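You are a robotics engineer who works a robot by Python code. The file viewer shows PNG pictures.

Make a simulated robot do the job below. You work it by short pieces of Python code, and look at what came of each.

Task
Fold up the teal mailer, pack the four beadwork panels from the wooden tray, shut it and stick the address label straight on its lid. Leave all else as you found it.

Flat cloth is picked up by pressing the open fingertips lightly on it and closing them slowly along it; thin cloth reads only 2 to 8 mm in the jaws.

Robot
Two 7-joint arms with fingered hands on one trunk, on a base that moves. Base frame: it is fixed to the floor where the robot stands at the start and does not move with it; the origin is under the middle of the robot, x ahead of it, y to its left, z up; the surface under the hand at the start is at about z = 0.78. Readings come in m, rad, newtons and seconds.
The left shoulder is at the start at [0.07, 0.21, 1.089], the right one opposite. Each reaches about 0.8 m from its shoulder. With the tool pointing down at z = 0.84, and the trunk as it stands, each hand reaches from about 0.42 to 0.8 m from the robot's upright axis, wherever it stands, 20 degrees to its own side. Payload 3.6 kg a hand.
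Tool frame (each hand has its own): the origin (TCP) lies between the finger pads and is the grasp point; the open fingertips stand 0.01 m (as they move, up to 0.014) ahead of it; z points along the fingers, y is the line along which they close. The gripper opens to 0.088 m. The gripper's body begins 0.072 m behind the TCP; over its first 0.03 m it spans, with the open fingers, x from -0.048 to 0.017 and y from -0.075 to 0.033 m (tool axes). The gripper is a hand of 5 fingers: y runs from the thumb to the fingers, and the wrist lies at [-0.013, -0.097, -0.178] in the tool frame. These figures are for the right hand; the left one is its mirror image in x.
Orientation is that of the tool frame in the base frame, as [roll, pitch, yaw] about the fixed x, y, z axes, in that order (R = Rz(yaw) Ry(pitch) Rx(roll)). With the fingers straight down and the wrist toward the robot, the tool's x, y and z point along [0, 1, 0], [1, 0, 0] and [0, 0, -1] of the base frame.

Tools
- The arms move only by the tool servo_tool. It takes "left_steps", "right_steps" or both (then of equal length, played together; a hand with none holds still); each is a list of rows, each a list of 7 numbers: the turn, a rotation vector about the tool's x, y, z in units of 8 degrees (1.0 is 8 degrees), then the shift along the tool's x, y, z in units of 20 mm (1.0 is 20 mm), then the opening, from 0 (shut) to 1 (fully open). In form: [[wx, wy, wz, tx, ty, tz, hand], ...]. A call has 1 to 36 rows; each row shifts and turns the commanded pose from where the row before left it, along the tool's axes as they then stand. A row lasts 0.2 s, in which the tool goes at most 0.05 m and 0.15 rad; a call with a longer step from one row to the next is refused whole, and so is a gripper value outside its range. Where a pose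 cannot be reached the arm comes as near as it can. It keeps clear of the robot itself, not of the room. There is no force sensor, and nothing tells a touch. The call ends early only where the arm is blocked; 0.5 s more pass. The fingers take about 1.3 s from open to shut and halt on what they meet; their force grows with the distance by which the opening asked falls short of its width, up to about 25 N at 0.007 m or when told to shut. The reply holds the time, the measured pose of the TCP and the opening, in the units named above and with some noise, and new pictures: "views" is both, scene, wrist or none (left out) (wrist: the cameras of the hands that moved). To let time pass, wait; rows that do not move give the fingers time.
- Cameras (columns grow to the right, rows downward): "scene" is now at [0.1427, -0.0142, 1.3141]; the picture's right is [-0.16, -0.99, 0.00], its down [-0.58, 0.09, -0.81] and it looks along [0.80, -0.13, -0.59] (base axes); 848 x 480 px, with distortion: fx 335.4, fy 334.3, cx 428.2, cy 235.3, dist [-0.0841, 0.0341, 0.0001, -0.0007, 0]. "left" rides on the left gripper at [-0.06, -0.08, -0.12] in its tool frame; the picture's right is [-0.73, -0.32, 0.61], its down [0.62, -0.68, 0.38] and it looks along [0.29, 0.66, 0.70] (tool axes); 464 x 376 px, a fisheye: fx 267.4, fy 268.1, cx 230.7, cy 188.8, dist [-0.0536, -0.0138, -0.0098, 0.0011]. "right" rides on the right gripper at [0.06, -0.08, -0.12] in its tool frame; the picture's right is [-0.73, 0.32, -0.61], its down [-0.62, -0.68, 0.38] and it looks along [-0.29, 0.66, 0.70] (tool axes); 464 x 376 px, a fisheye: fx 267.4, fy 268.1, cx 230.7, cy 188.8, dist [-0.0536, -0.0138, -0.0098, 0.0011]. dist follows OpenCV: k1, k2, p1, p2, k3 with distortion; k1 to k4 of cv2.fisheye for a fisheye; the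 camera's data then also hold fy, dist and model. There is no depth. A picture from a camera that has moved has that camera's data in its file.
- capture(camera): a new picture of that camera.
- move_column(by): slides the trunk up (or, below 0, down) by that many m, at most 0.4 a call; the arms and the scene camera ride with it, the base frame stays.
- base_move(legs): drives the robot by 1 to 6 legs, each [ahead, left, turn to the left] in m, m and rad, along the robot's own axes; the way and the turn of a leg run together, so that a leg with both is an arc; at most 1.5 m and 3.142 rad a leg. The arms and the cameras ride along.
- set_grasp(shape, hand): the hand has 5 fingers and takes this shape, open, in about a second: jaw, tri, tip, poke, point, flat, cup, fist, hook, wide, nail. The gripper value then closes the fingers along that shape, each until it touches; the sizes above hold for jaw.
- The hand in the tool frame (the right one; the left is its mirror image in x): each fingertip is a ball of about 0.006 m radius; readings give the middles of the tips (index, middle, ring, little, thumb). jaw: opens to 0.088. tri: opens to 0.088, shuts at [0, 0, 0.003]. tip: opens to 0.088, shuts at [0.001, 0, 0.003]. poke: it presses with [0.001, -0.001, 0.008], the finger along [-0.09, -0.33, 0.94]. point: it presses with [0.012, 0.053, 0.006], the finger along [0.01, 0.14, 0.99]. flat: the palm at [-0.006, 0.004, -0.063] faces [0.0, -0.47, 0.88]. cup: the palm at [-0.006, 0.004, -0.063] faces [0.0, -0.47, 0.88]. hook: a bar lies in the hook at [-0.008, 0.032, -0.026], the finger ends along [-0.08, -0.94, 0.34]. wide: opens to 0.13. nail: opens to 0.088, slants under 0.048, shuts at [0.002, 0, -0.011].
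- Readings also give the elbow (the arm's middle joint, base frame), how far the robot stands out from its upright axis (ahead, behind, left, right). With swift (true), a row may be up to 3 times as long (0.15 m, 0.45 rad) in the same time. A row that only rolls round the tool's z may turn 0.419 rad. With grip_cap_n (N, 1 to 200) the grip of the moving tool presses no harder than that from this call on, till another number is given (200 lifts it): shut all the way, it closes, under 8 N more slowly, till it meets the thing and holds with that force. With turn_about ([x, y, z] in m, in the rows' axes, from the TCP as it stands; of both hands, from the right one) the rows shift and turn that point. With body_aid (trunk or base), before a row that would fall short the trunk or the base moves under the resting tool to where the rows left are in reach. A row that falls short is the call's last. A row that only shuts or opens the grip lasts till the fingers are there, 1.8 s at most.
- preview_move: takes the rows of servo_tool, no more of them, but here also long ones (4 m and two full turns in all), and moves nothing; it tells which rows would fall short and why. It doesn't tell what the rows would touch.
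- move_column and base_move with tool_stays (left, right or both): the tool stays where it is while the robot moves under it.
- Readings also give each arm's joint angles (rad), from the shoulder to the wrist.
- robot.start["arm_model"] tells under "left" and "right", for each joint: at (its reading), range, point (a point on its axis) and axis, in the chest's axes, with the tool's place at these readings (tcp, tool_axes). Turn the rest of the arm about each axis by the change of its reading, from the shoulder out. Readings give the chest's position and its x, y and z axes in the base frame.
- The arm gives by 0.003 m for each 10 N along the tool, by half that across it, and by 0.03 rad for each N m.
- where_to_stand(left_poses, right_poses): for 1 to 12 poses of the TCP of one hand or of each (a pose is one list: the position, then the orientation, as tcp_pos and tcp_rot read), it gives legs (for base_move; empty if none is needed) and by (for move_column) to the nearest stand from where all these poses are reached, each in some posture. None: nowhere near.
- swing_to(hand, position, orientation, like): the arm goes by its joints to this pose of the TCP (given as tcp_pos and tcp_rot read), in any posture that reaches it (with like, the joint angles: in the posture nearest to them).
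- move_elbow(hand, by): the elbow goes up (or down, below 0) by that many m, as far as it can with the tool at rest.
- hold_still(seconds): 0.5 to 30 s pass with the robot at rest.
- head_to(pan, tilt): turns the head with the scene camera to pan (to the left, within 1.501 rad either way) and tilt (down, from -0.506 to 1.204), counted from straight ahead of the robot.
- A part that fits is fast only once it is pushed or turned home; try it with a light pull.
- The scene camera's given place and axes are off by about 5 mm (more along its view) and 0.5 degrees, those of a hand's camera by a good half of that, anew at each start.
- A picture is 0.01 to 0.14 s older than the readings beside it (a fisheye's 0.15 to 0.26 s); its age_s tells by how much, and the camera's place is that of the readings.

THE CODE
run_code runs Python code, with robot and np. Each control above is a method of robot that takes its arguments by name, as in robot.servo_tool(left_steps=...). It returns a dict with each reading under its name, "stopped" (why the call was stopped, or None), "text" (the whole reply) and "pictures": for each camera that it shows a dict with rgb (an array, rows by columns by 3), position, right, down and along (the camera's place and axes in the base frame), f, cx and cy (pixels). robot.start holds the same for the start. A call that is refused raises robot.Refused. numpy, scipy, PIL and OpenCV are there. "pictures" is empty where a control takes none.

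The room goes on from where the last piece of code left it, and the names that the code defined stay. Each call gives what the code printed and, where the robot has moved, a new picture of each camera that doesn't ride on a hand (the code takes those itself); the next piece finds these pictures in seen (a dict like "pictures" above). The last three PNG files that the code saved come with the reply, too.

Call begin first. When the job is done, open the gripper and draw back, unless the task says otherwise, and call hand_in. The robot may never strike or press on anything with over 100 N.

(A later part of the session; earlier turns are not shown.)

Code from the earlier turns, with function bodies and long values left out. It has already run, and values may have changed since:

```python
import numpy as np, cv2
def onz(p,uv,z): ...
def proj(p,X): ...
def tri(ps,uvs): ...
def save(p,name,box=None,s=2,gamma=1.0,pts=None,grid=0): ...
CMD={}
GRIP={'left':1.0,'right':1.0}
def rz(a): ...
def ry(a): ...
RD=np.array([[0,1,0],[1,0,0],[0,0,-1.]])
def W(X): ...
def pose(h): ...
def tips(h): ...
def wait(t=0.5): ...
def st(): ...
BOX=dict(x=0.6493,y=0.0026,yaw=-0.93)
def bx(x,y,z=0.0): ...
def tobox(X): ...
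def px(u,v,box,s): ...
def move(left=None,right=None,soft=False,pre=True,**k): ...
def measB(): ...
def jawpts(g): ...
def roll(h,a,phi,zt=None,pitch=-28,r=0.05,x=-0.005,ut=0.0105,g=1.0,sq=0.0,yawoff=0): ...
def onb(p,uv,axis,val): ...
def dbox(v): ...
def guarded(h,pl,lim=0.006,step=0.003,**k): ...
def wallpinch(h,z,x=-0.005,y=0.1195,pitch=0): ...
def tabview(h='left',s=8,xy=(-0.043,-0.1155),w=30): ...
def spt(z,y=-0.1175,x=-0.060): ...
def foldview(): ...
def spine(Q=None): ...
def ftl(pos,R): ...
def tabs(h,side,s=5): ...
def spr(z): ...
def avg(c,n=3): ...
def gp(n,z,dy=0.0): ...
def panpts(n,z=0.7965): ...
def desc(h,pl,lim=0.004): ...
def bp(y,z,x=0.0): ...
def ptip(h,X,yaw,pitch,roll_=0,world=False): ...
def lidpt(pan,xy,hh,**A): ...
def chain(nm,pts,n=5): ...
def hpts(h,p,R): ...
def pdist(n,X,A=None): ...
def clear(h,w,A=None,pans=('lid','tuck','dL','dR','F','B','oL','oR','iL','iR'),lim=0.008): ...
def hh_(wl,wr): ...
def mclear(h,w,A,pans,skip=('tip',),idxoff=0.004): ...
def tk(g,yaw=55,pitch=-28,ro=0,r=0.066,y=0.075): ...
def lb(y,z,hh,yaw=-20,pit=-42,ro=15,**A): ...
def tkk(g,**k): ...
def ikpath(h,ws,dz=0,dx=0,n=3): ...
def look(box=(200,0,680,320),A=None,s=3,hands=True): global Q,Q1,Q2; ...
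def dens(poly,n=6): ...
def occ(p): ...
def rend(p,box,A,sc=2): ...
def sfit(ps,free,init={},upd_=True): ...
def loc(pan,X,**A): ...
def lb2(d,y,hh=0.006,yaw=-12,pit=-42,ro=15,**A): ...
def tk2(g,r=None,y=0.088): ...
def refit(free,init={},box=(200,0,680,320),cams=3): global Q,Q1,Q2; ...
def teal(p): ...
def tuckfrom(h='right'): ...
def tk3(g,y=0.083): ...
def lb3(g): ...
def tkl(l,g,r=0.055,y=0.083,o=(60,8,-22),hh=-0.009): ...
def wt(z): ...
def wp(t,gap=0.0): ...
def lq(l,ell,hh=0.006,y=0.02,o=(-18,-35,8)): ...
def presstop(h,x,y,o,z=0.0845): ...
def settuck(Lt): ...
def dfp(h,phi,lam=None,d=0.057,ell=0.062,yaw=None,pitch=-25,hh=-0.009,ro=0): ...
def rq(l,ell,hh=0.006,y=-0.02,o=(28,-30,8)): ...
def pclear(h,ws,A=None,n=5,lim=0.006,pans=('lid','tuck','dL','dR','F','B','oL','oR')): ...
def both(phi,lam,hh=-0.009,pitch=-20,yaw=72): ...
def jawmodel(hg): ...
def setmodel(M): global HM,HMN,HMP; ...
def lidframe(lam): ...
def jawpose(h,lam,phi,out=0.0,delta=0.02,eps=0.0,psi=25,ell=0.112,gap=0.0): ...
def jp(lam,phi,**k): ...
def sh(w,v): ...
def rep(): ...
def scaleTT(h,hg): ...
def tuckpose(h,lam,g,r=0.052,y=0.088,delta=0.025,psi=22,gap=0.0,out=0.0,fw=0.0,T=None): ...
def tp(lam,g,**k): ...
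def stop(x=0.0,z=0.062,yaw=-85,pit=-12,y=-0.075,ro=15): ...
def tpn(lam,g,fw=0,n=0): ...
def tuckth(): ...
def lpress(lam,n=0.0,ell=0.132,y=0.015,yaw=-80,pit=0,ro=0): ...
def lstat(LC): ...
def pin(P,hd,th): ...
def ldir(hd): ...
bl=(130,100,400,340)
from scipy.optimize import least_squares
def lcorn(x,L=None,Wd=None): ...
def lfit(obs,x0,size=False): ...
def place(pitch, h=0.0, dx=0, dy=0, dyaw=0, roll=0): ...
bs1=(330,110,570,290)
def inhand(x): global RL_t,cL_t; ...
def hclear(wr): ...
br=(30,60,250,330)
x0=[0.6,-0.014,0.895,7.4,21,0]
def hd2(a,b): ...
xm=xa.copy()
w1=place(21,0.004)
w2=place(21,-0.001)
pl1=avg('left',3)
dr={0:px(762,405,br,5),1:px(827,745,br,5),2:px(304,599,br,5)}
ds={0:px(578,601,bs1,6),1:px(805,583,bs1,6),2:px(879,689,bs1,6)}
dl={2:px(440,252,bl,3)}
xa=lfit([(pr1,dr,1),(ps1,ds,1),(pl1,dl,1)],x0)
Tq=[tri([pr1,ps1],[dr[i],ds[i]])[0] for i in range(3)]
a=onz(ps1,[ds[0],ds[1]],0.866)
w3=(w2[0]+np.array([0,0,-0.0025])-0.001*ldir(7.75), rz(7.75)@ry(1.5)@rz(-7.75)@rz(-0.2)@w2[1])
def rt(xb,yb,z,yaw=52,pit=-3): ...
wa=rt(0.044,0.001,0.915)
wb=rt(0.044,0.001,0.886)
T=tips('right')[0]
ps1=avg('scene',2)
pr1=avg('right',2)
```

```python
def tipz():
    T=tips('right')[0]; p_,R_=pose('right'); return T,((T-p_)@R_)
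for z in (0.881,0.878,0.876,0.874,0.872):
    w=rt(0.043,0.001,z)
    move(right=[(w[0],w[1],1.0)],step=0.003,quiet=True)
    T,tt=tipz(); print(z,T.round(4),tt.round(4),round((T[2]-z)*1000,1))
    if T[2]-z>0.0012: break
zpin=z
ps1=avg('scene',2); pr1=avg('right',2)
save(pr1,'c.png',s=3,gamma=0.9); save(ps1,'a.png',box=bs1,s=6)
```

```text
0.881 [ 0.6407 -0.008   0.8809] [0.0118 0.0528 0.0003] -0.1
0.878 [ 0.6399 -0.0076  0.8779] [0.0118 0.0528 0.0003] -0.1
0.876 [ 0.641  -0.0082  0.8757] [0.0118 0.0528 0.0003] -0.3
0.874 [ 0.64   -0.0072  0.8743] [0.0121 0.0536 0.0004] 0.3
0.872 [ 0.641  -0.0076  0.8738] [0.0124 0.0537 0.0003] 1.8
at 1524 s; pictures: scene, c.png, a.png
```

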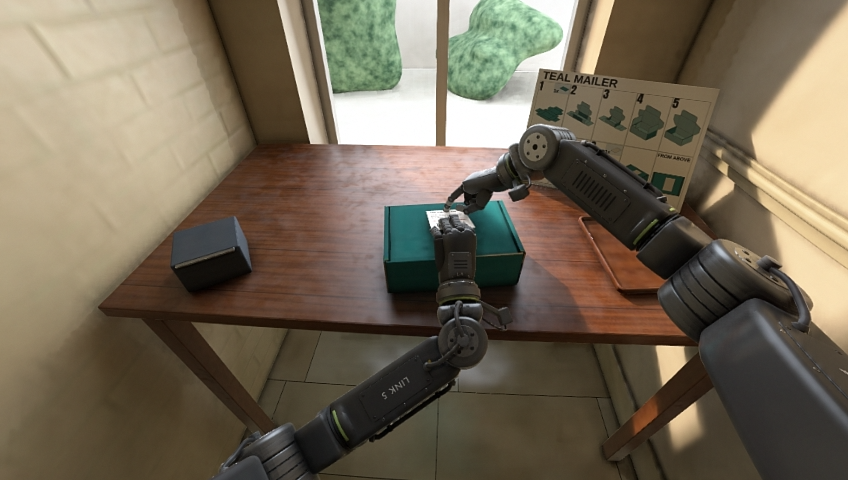

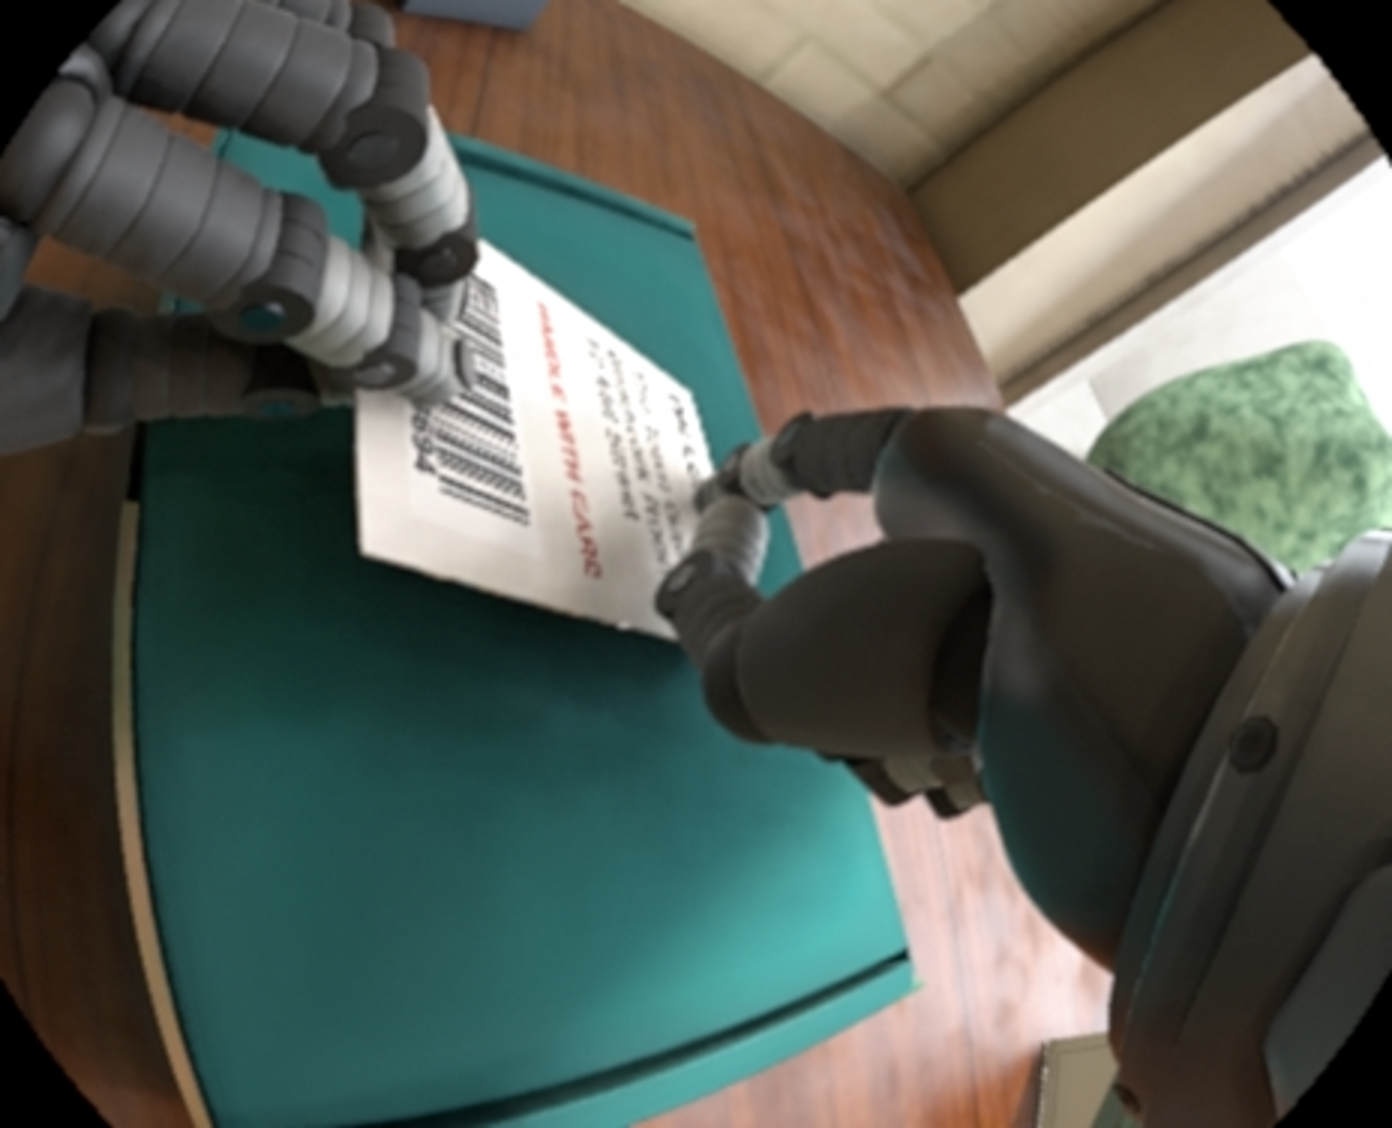

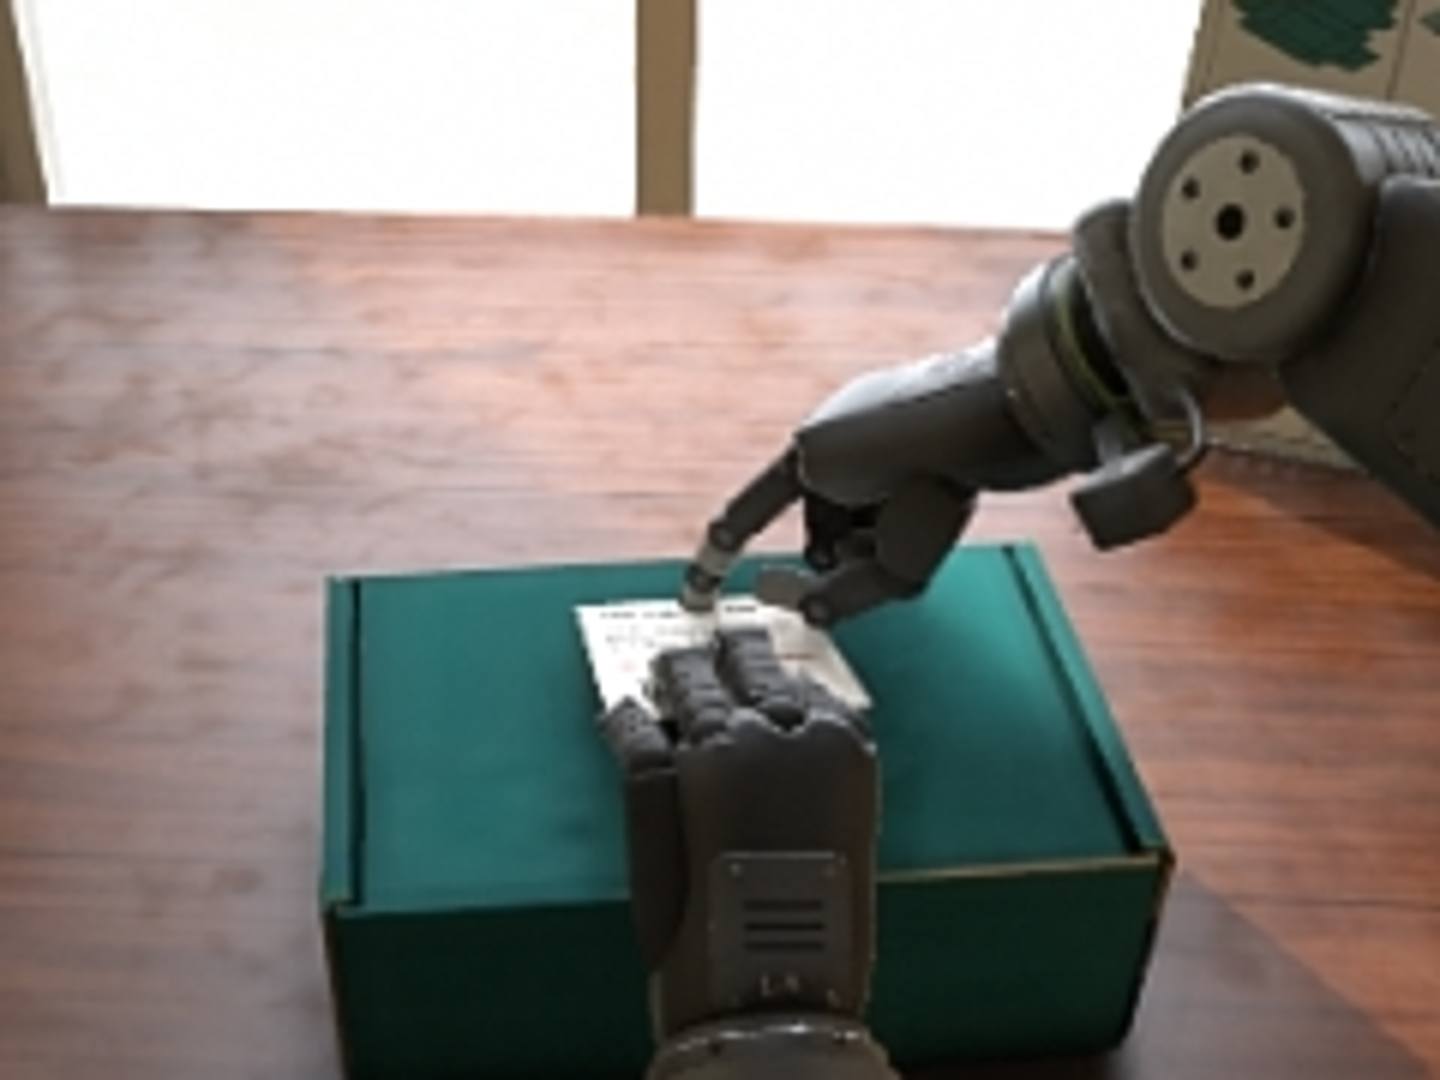

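```python
f3=(0,0,464,376)
dr={0:px(690,391,f3,3),2:px(361,554,f3,3)}
ds={0:px(573,607,bs1,6),2:px(872,707,bs1,6)}
Tq=[tri([pr1,ps1],[dr[i],ds[i]]) for i in (0,2)]; print(Tq)
def lfit2(obs,edges,x0,zfar=0.8655):
    def res(x):
        C=lcorn(x); r=[]
        for p,d,wt in obs:
            for i,uv in d.items(): r+=list(wt*(np.ravel(proj(p,C[i:i+1]))[:2]-np.ravel(uv)))
        for p,(i,j),uv in edges:
            E=np.array(proj(p,C[i]+np.linspace(-0.1,1.1,200)[:,None]*(C[j]-C[i])))[:,:2]
            k=min(np.argmin(np.linalg.norm(E-np.ravel(uv),axis=1)),198); t=E[k+1]-E[k]; t/=np.linalg.norm(t); dd=np.ravel(uv)-E[k]
            r.append(t[0]*dd[1]-t[1]*dd[0])
        if zfar: r+=[(C[0,2]-zfar)*500,(C[1,2]-zfar)*500]
        return np.array(r)
    s=least_squares(res,x0,x_scale=[0.001]*3+[1]*3); print('fit',np.round(s.x,4),'res',np.round(s.fun,1)); return s.x
LL,LW=0.114,0.076
ed=[(pr1,(0,3),px(482,242,f3,3)),(pr1,(1,2),px(668,639,f3,3)),(pr1,(2,3),px(355,400,f3,3)),(pr1,(0,1),px(713,462,f3,3))]
xa=lfit2([(pr1,dr,1),(ps1,ds,0.5)],ed,xa)
Lr=onz(pr1,[px(u,v,f3,3) for u,v in ((693,240),(906,948),(470,1124),(460,162))],0.865); print(Lr.round(4),hd2(Lr[1],Lr[0])-90,hd2(Lr[2],Lr[1]),hd2(Lr[3],Lr[0]))
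print(tobox(lcorn(xa)).round(4))
```

```text
[(array([0.6467, 0.034 , 0.8643]), [0.00043677238867401646, 0.0004367723886739252]), (array([ 0.551 , -0.0577,  0.9019]), [0.0004627865037018968, 0.00046278650370181943])]
fit [ 0.5986 -0.0127  0.8844  8.377  19.4539  0.2861] res [ 0.3  0.4 -0.1  0.3  0.3 -0.3  0.1 -0.4 -0.2 -0.7  0.1 -0.5  0.  -0.1]
[[ 0.6602  0.1086  0.865 ]
 [ 0.6894 -0.1148  0.865 ]
 [ 0.5751 -0.1329  0.865 ]
 [ 0.5726  0.0925  0.865 ]] 7.462229530006226 8.986348174531617 10.453557130445448
[[ 0.0557  0.04    0.0826]
 [ 0.0564 -0.036   0.0822]
 [-0.0511 -0.0372  0.1202]
 [-0.0518  0.0388  0.1205]]
at 1524 s; pictures: none, as the robot has not moved
```

```python
pL,RLh=CMD['left'][0].copy(),CMD['left'][1].copy()
GRIP['left']=0.14
w=rt(0.043,0.001,0.8712)
move(left=[(pL+np.array([0,0,0.002]),RLh,0.14)],right=[(w[0],w[1],1.0)],step=0.001)
wait(0.6)
print(tips('left').round(4)); print(tipz())
ps1=avg('scene',2); pr1=avg('right',2)
save(pr1,'c.png',s=3,gamma=0.9); save(ps1,'a.png',box=bs1,s=6)
```

```text
left t=1525.2 [ 0.5535 -0.0199  0.9023] err mm [ 0.7  1.5 -0.6] deg [-0.  -0.3  0.2] w 0.0048
right t=1525.2 [ 0.6242 -0.0596  0.8705] err mm [2.1 1.6 2.4] deg [ 0.7 -0.  -0.4] w 0.0
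[[ 0.5604 -0.0256  0.9132]
 [ 0.5575 -0.0115  0.9147]
 [ 0.5522  0.0015  0.9178]
 [ 0.5402  0.0123  0.9222]
 [ 0.5523 -0.0179  0.8861]]
(array([ 0.6386, -0.007 ,  0.8718]), array([0.0119, 0.0524, 0.0003]))
at 1526 s; pictures: scene, c.png, a.png
```

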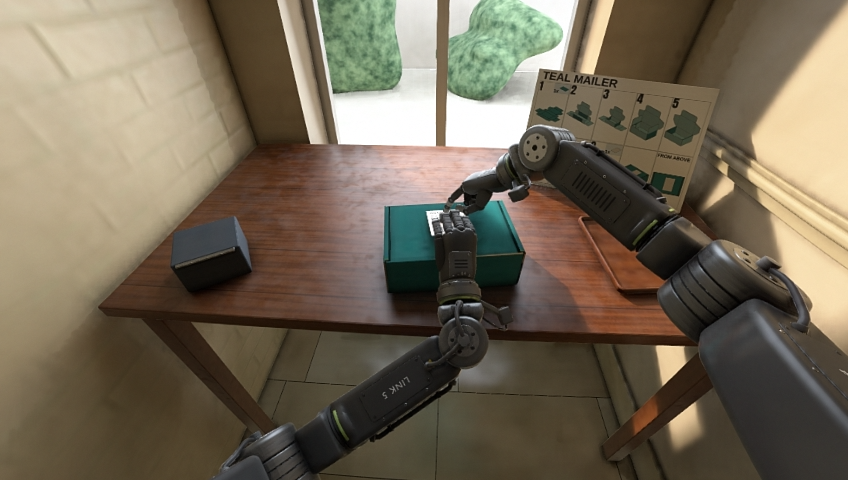

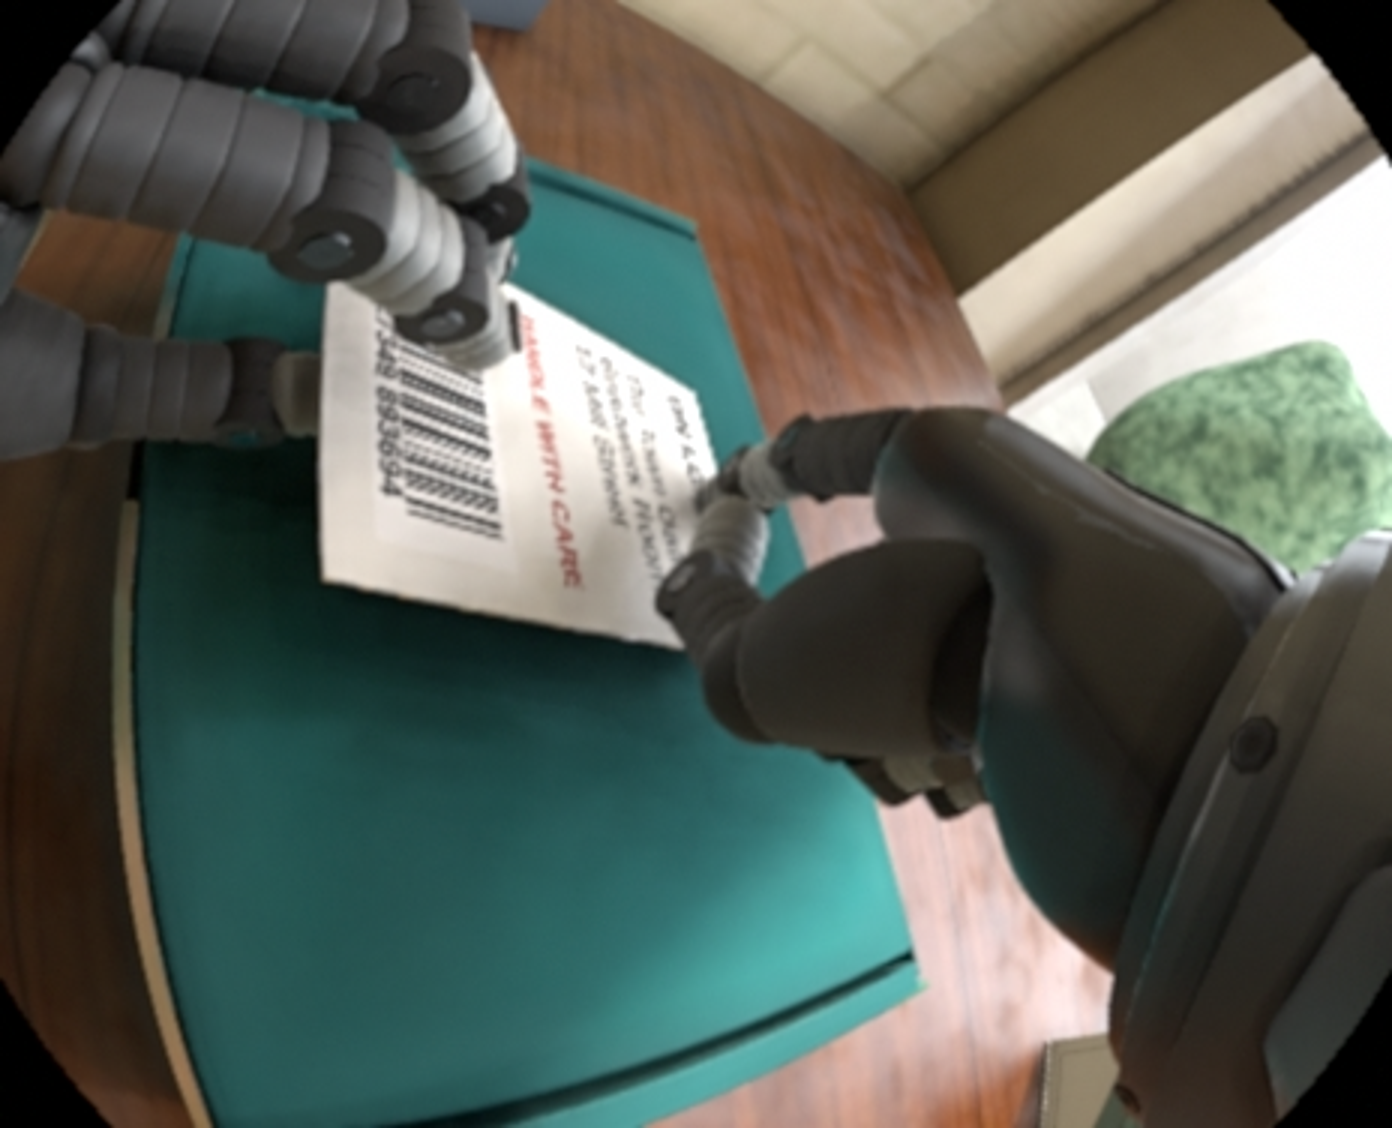

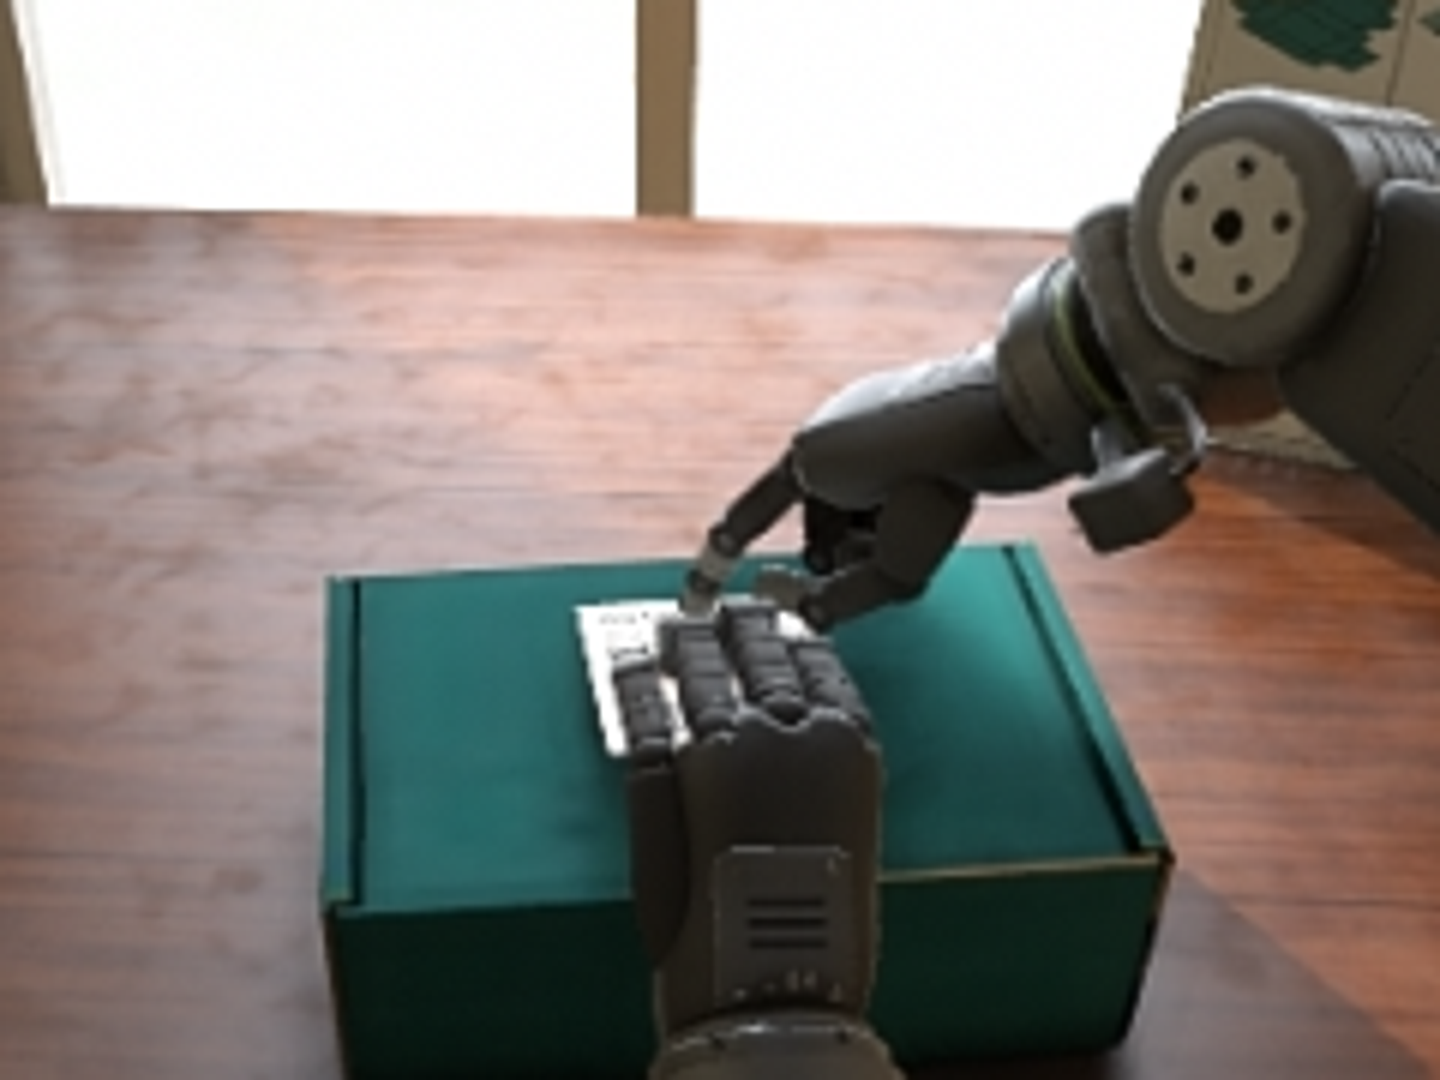

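```python
w=rt(0.043,0.001,0.8697)
move(right=[(w[0],w[1],1.0)],step=0.002,quiet=True); print(tipz())
pL,RLh=CMD['left'][0].copy(),CMD['left'][1].copy()
w=rt(0.043,0.001,0.868)
move(left=[(pL-0.03*ldir(7.75)+np.array([0,0,0.003]),RLh,0.14)],right=[(w[0],w[1],1.0)],step=0.003)
wait(0.6)
print(tipz())
ps1=avg('scene',2); pr1=avg('right',2)
save(pr1,'c.png',s=3,gamma=0.9); save(ps1,'a.png',box=bs1,s=6)
```

```text
(array([ 0.6388, -0.0073,  0.8717]), array([0.0119, 0.0524, 0.0003]))
left t=1529.2 [ 0.522  -0.0238  0.9053] err mm [-1.2  1.7 -0.6] deg [-0.  -0.3  0.1] w 0.014
right t=1529.2 [ 0.6234 -0.0587  0.8677] err mm [1.3 2.5 2.8] deg [ 0.8 -0.1 -0.4] w 0.0805
(array([ 0.6404, -0.0083,  0.8707]), array([ 0.011 ,  0.0521, -0.0001]))
at 1530 s; pictures: scene, c.png, a.png
```

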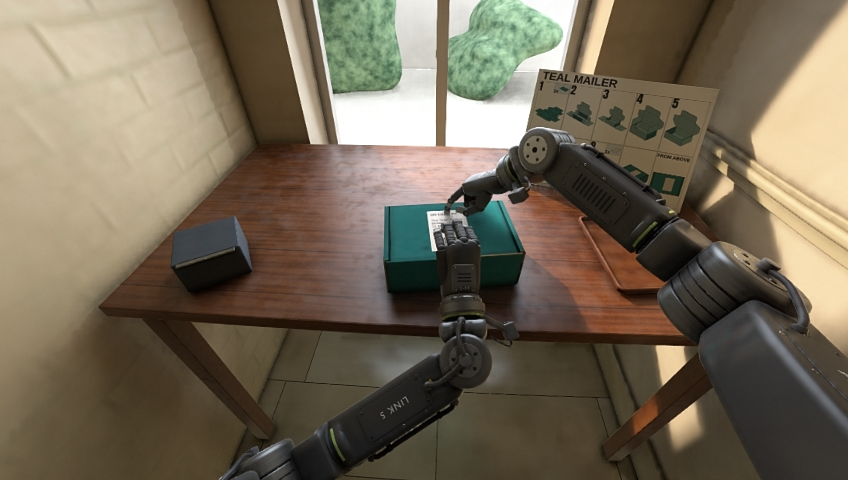

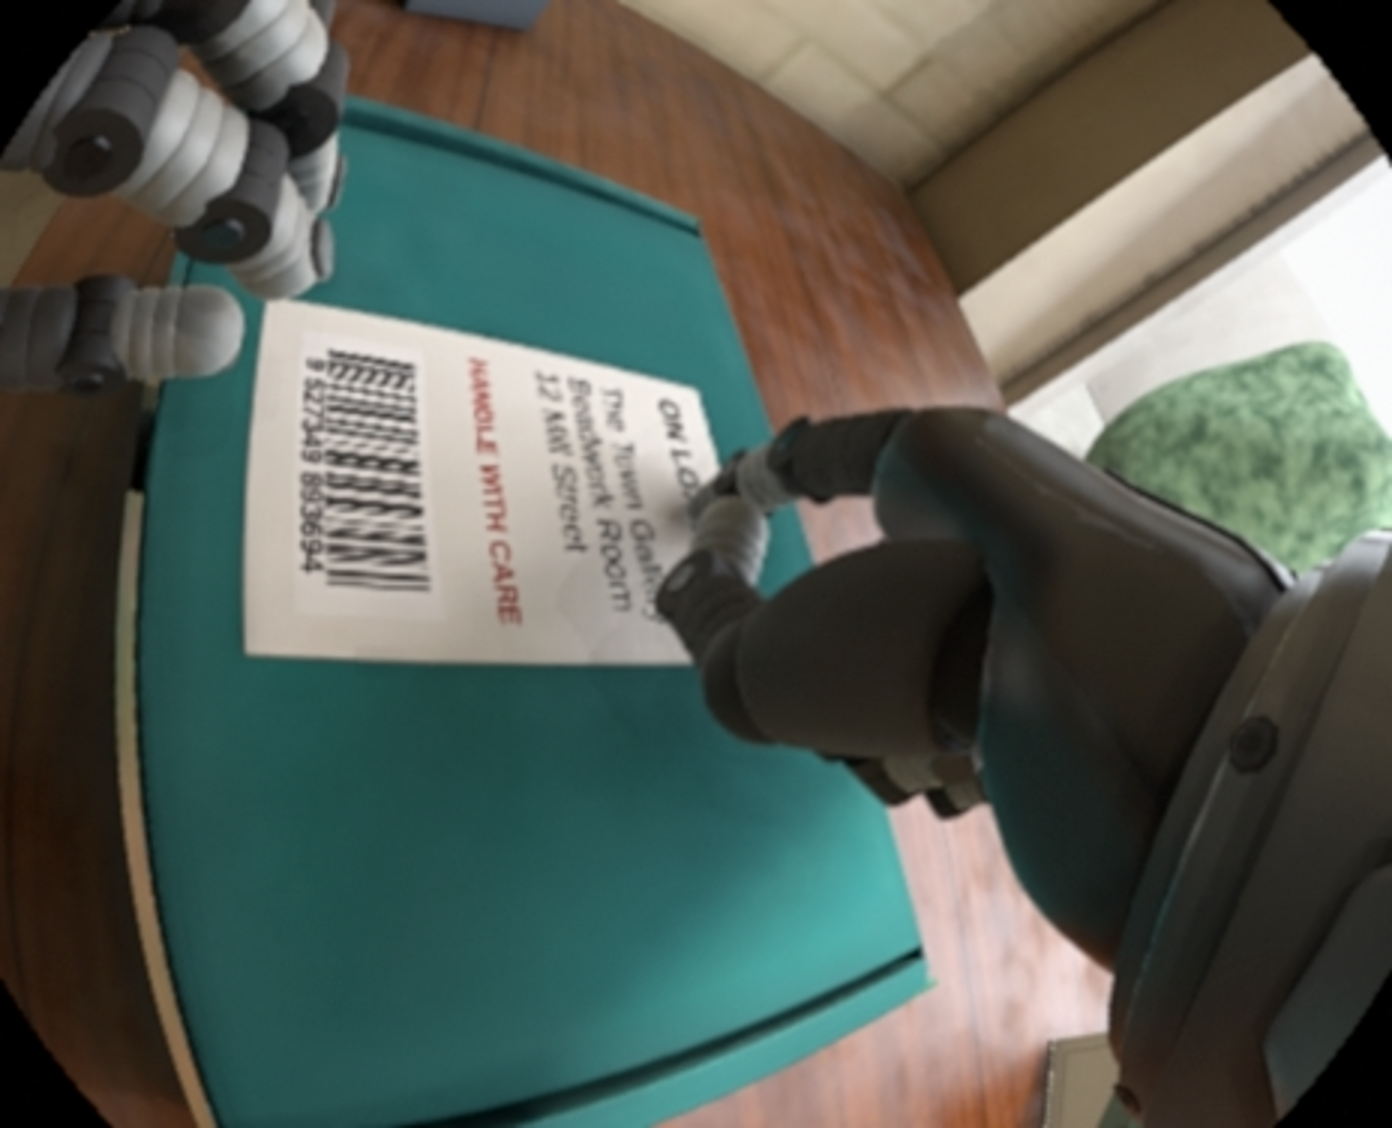

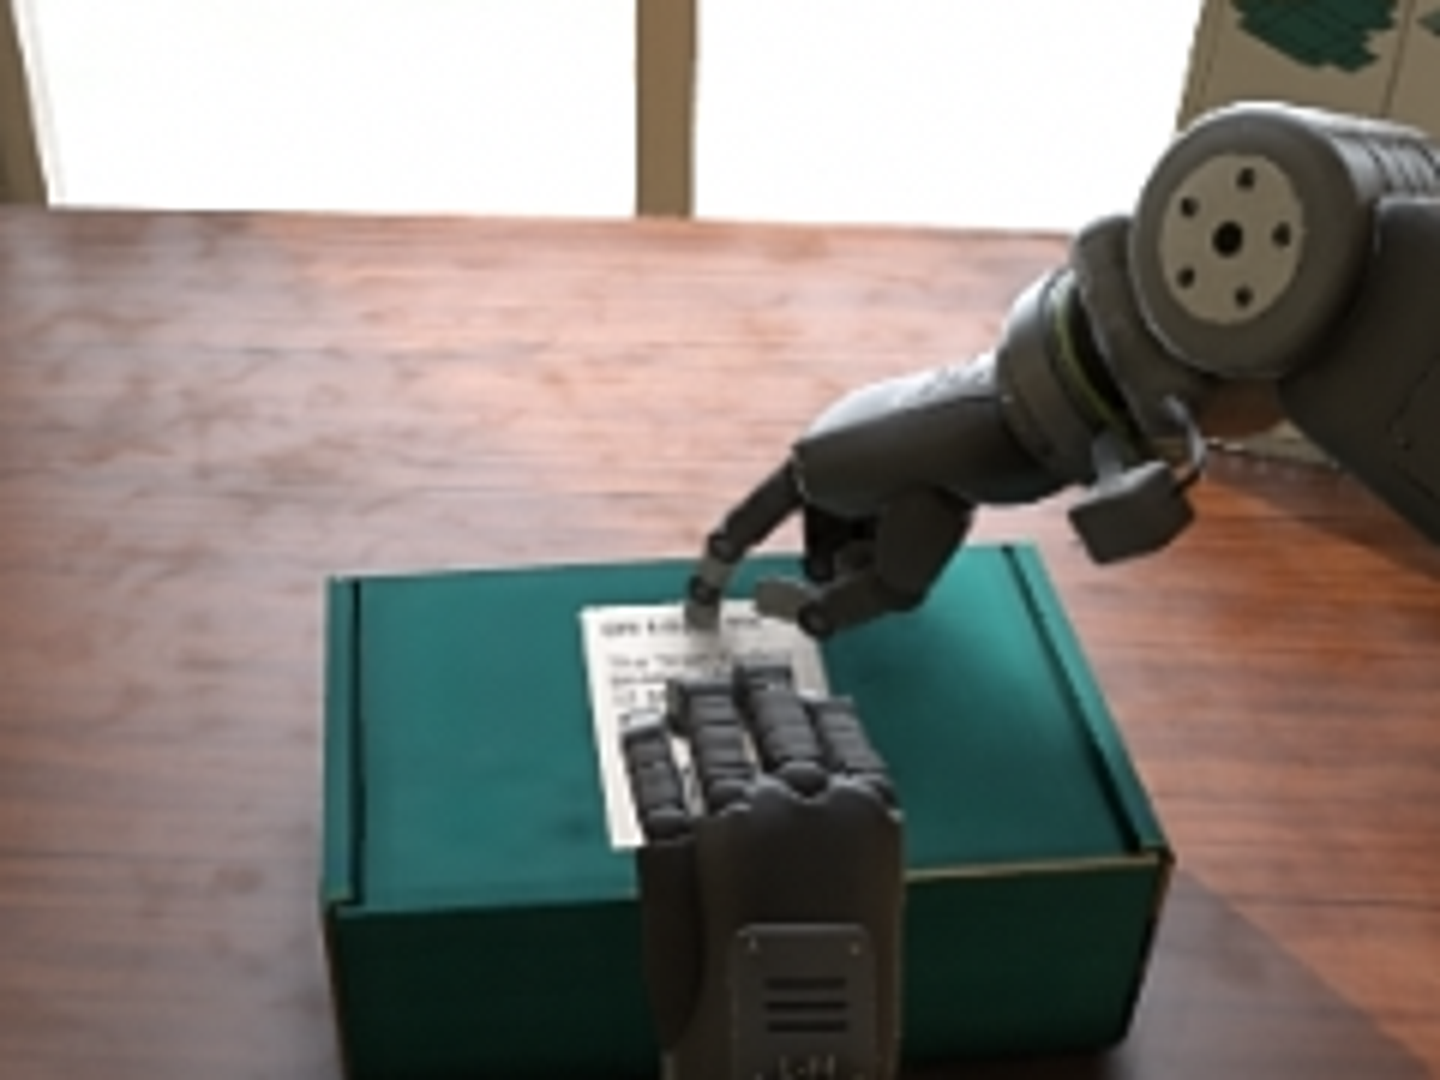

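```python
pL,RLh=CMD['left'][0].copy(),CMD['left'][1].copy()
wa=pin((0.52,0.28,0.99),15,25)
move(left=[(pL+np.array([-0.005,0,0.05]),RLh,0.3),(wa[0],wa[1],0.55)],step=0.025)
ps1=avg('scene',4); pr1=avg('right',3)
def orthob(p,z,name,hx=0.1,hy=0.14,res=0.00025,gamma=0.8):
    import cv2
    from PIL import Image, ImageDraw
    xs=np.arange(hx,-hx,-res); ys=np.arange(hy,-hy,-res)
    XX,YY=np.meshgrid(xs,ys,indexing='ij')
    P=np.stack([XX.ravel(),YY.ravel(),0*XX.ravel()],1)@rz(BOX['yaw']).T+[BOX['x'],BOX['y'],0]
    P[:,2]=z+0.018*XX.ravel()
    uv=np.array(proj(p,P))[:,:2].reshape(len(xs),len(ys),2).astype(np.float32)
    im=cv2.remap(np.asarray(p['rgb']).astype(np.float32),uv[...,0],uv[...,1],cv2.INTER_CUBIC)
    im=(255*(np.clip(im,0,255)/255)**gamma).astype(np.uint8)
    I=Image.fromarray(im); d=ImageDraw.Draw(I)
    for g in (-0.112,-0.038,0.038,0.112):
        for v in range(0,len(xs),12): d.point([((hy-g)/res,v)],fill=(255,0,0))
    for g in (-0.079,-0.057,0.057,0.079):
        for u in range(0,len(ys),12): d.point([(u,(hx-g)/res)],fill=(255,0,0))
    I.save(name); return im
i1=orthob(ps1,0.8645,'a.png'); i2=orthob(pr1,0.8645,'b.png')
```

```text
left t=1534.4 [0.519  0.2837 0.9904] err mm [-1.   3.7  0.4] deg [ 0.2 -0.3  0. ] w 0.0475
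at 1534 s; pictures: scene, a.png, b.png
```

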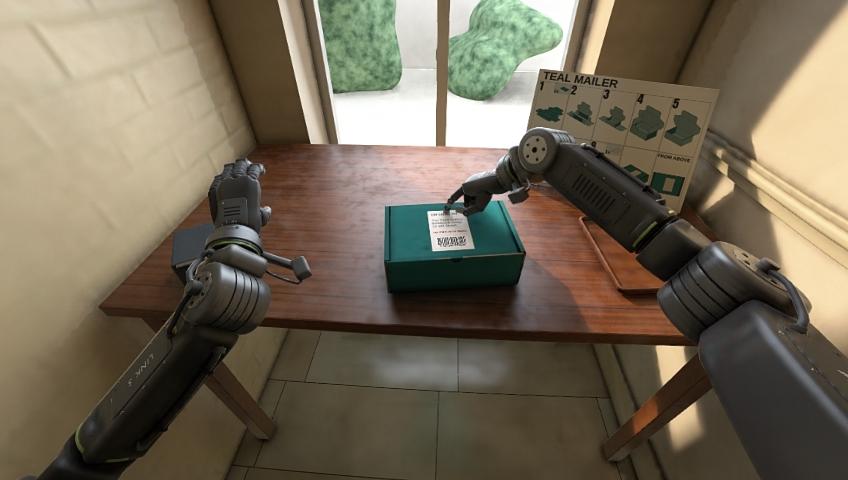

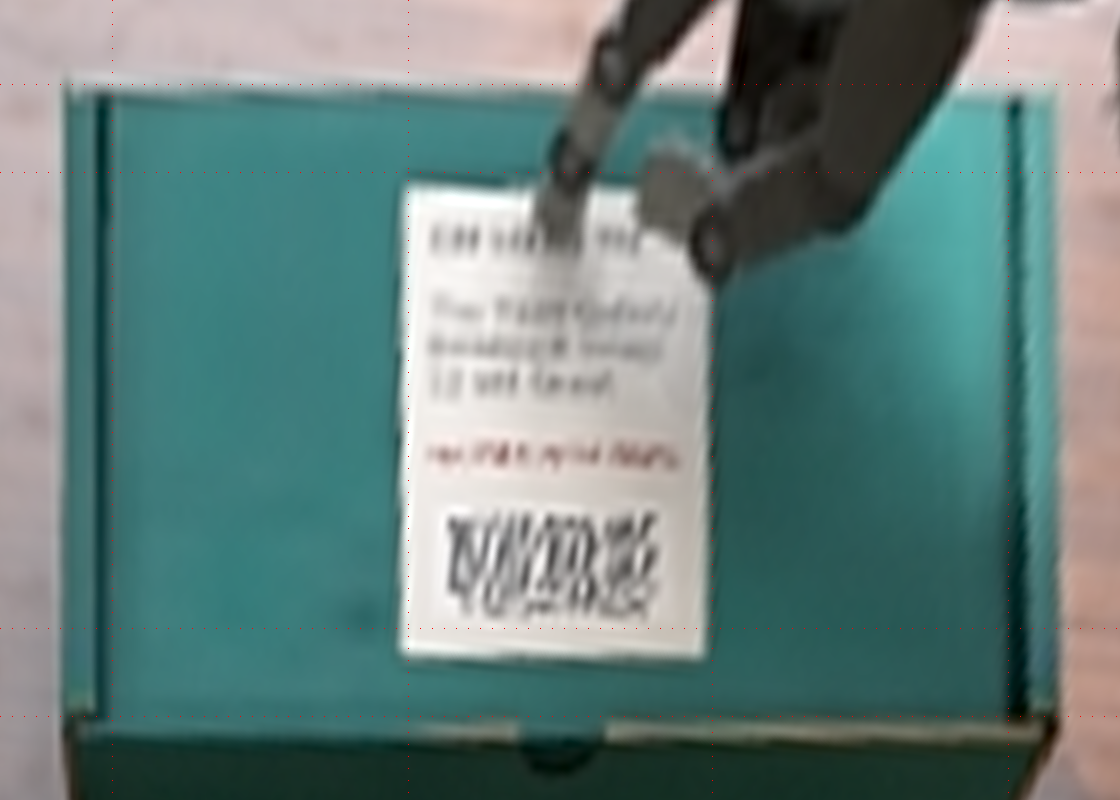

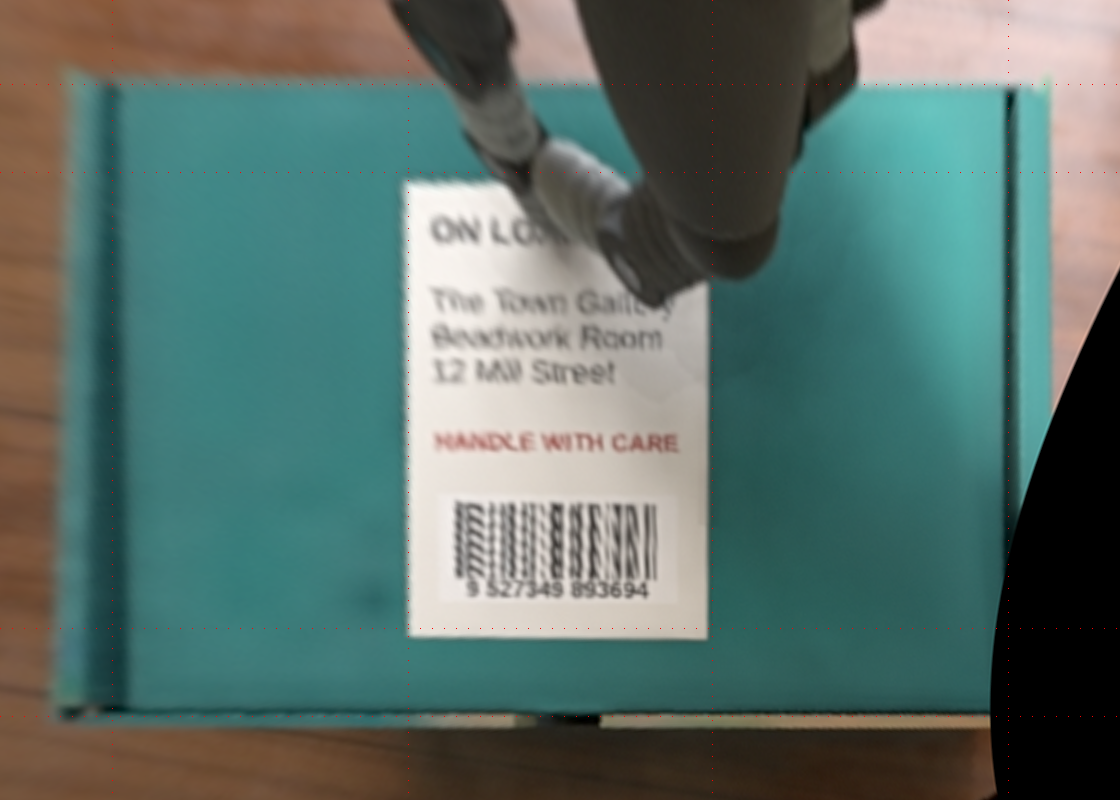

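```python
def zc(xb): return 0.8700+0.018*xb
def press(xb,yb,d=0.005,hold=1.0):
    a=rt(xb,yb,zc(xb)+0.01); b=rt(xb,yb,zc(xb)+0.001); c=rt(xb,yb,zc(xb)-d)
    move(right=[(a[0],a[1],1.0)],step=0.015,quiet=True)
    move(right=[(b[0],b[1],1.0),(c[0],c[1],1.0)],step=0.003,quiet=True)
    wait(hold)
    T,tt=tipz(); print('press',xb,yb,'tip',tobox(T)[:2].round(4),round(T[2],4),'give mm',round((T[2]-zc(xb)+d)*1000,1),tt.round(4))
    move(right=[(a[0],a[1],1.0)],step=0.005,quiet=True)
c=rt(0.043,0.001,zc(0.043)-0.005)
move(right=[(c[0],c[1],1.0)],step=0.002); wait(1.0); print(tipz())
a=rt(0.043,0.001,zc(0.043)+0.01); move(right=[(a[0],a[1],1.0)],step=0.004,quiet=True)
press(-0.002,0.001,0.007,2.0)
press(-0.046,0.001)
ps1=avg('scene',4); pr1=avg('right',3)
i1=orthob(ps1,0.8645,'a.png'); i2=orthob(pr1,0.8645,'b.png')
```

```text
right t=1535.3 [ 0.623  -0.0588  0.8638] err mm [0.8 2.3 1.1] deg [ 0.9 -0.3 -0.4] w 0.0001
(array([ 0.6389, -0.0067,  0.8672]), array([0.0128, 0.0528, 0.0007]))
press -0.002 0.001 tip [-0.0002  0.0022] 0.8669 give mm 3.9 [0.0116 0.053  0.    ]
press -0.046 0.001 tip [-0.0437  0.0014] 0.8665 give mm 2.3 [ 0.012   0.0541 -0.0004]
at 1548 s; pictures: scene, a.png, b.png
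```

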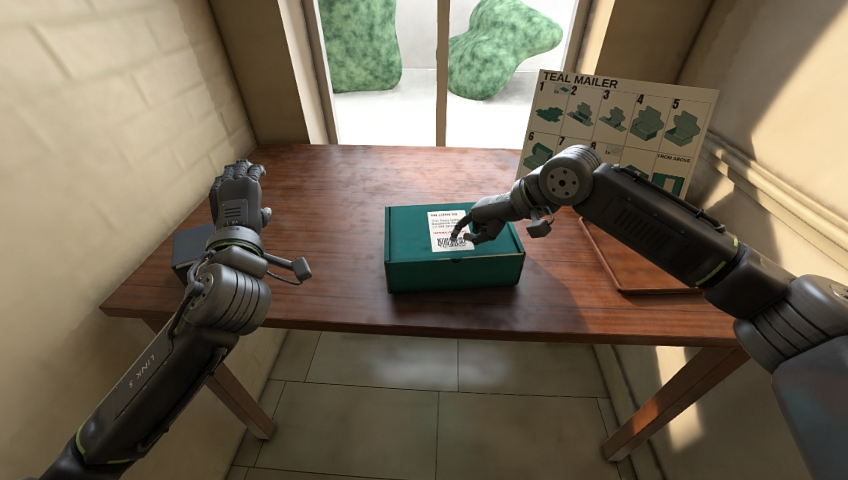

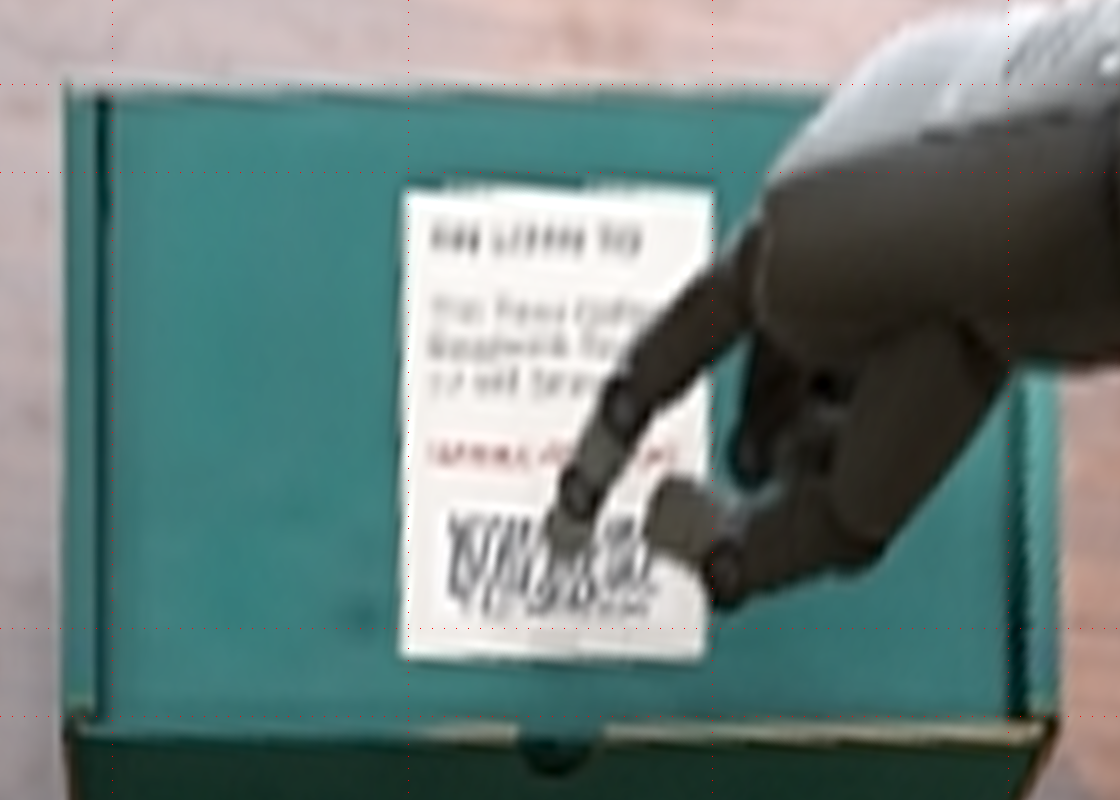

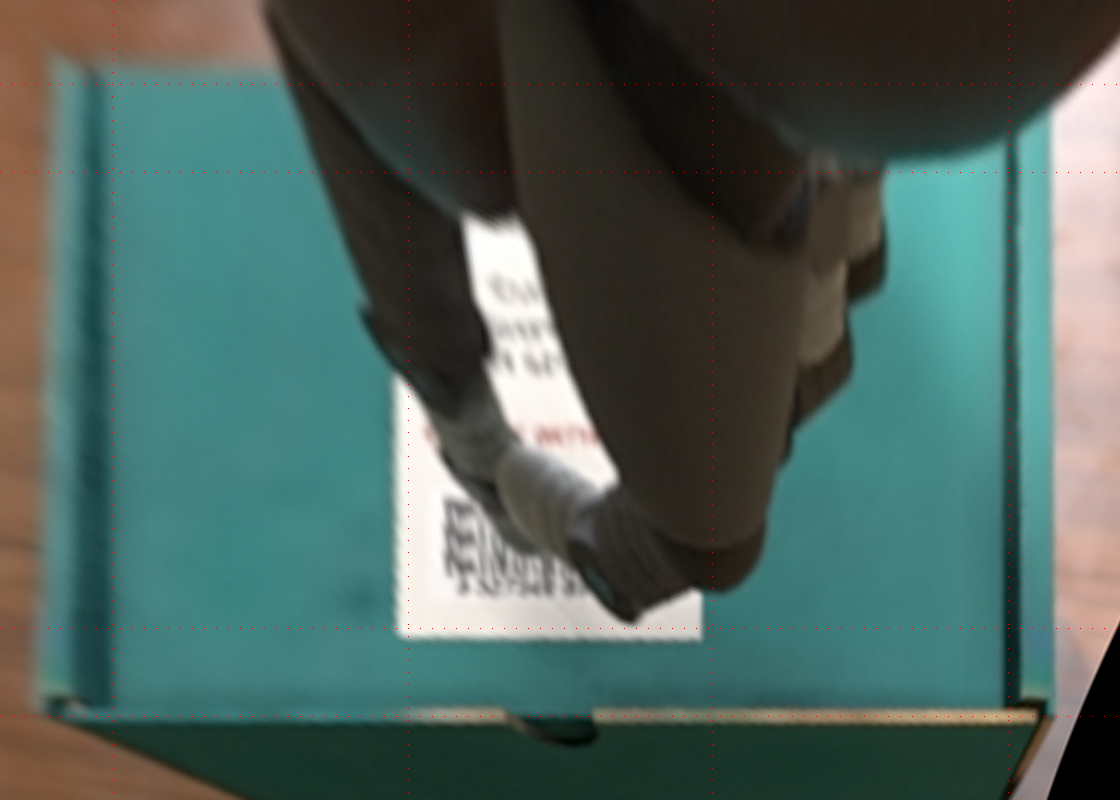

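```python
for xb,yb in ((-0.049,-0.026),(-0.003,-0.026),(0.043,-0.026),(0.043,0.027),(-0.003,0.027),(-0.049,0.027)):
    press(xb,yb,0.007,0.8)
press(-0.003,0.001,0.010,2.0)
a=rt(0.0,-0.06,0.93); move(right=[(a[0],a[1],1.0)],step=0.015)
wait(0.5)
ps1=avg('scene',4); pr1=avg('right',3)
i1=orthob(ps1,0.8645,'a.png'); i2=orthob(pr1,0.8645,'b.png'); save(pr1,'c.png',s=2)
```

```text
press -0.049 -0.026 tip [-0.0481 -0.0232] 0.8674 give mm 5.3 [ 0.0117  0.0549 -0.0003]
press -0.003 -0.026 tip [-0.0015 -0.0243] 0.8682 give mm 5.2 [ 0.0121  0.0535 -0.0008]
press 0.043 -0.026 tip [ 0.0455 -0.0249] 0.8691 give mm 5.3 [ 0.0118  0.0539 -0.0004]
press 0.043 0.027 tip [0.0452 0.0294] 0.8699 give mm 6.1 [ 0.0121  0.0543 -0.0011]
press -0.003 0.027 tip [-0.0028  0.0295] 0.8678 give mm 4.8 [0.0125 0.0537 0.0001]
press -0.049 0.027 tip [-0.0491  0.0275] 0.8666 give mm 4.5 [ 0.0123  0.054  -0.0006]
press -0.003 0.001 tip [-0.002   0.0005] 0.8661 give mm 6.1 [ 0.0122  0.0537 -0.0004]
right t=1586.8 [ 0.5888 -0.1262  0.9245] err mm [ 1.   1.2 -2.4] deg [ 0.2  0.  -0.4] w 0.0001
at 1587 s; pictures: scene, a.png, b.png, c.png
```

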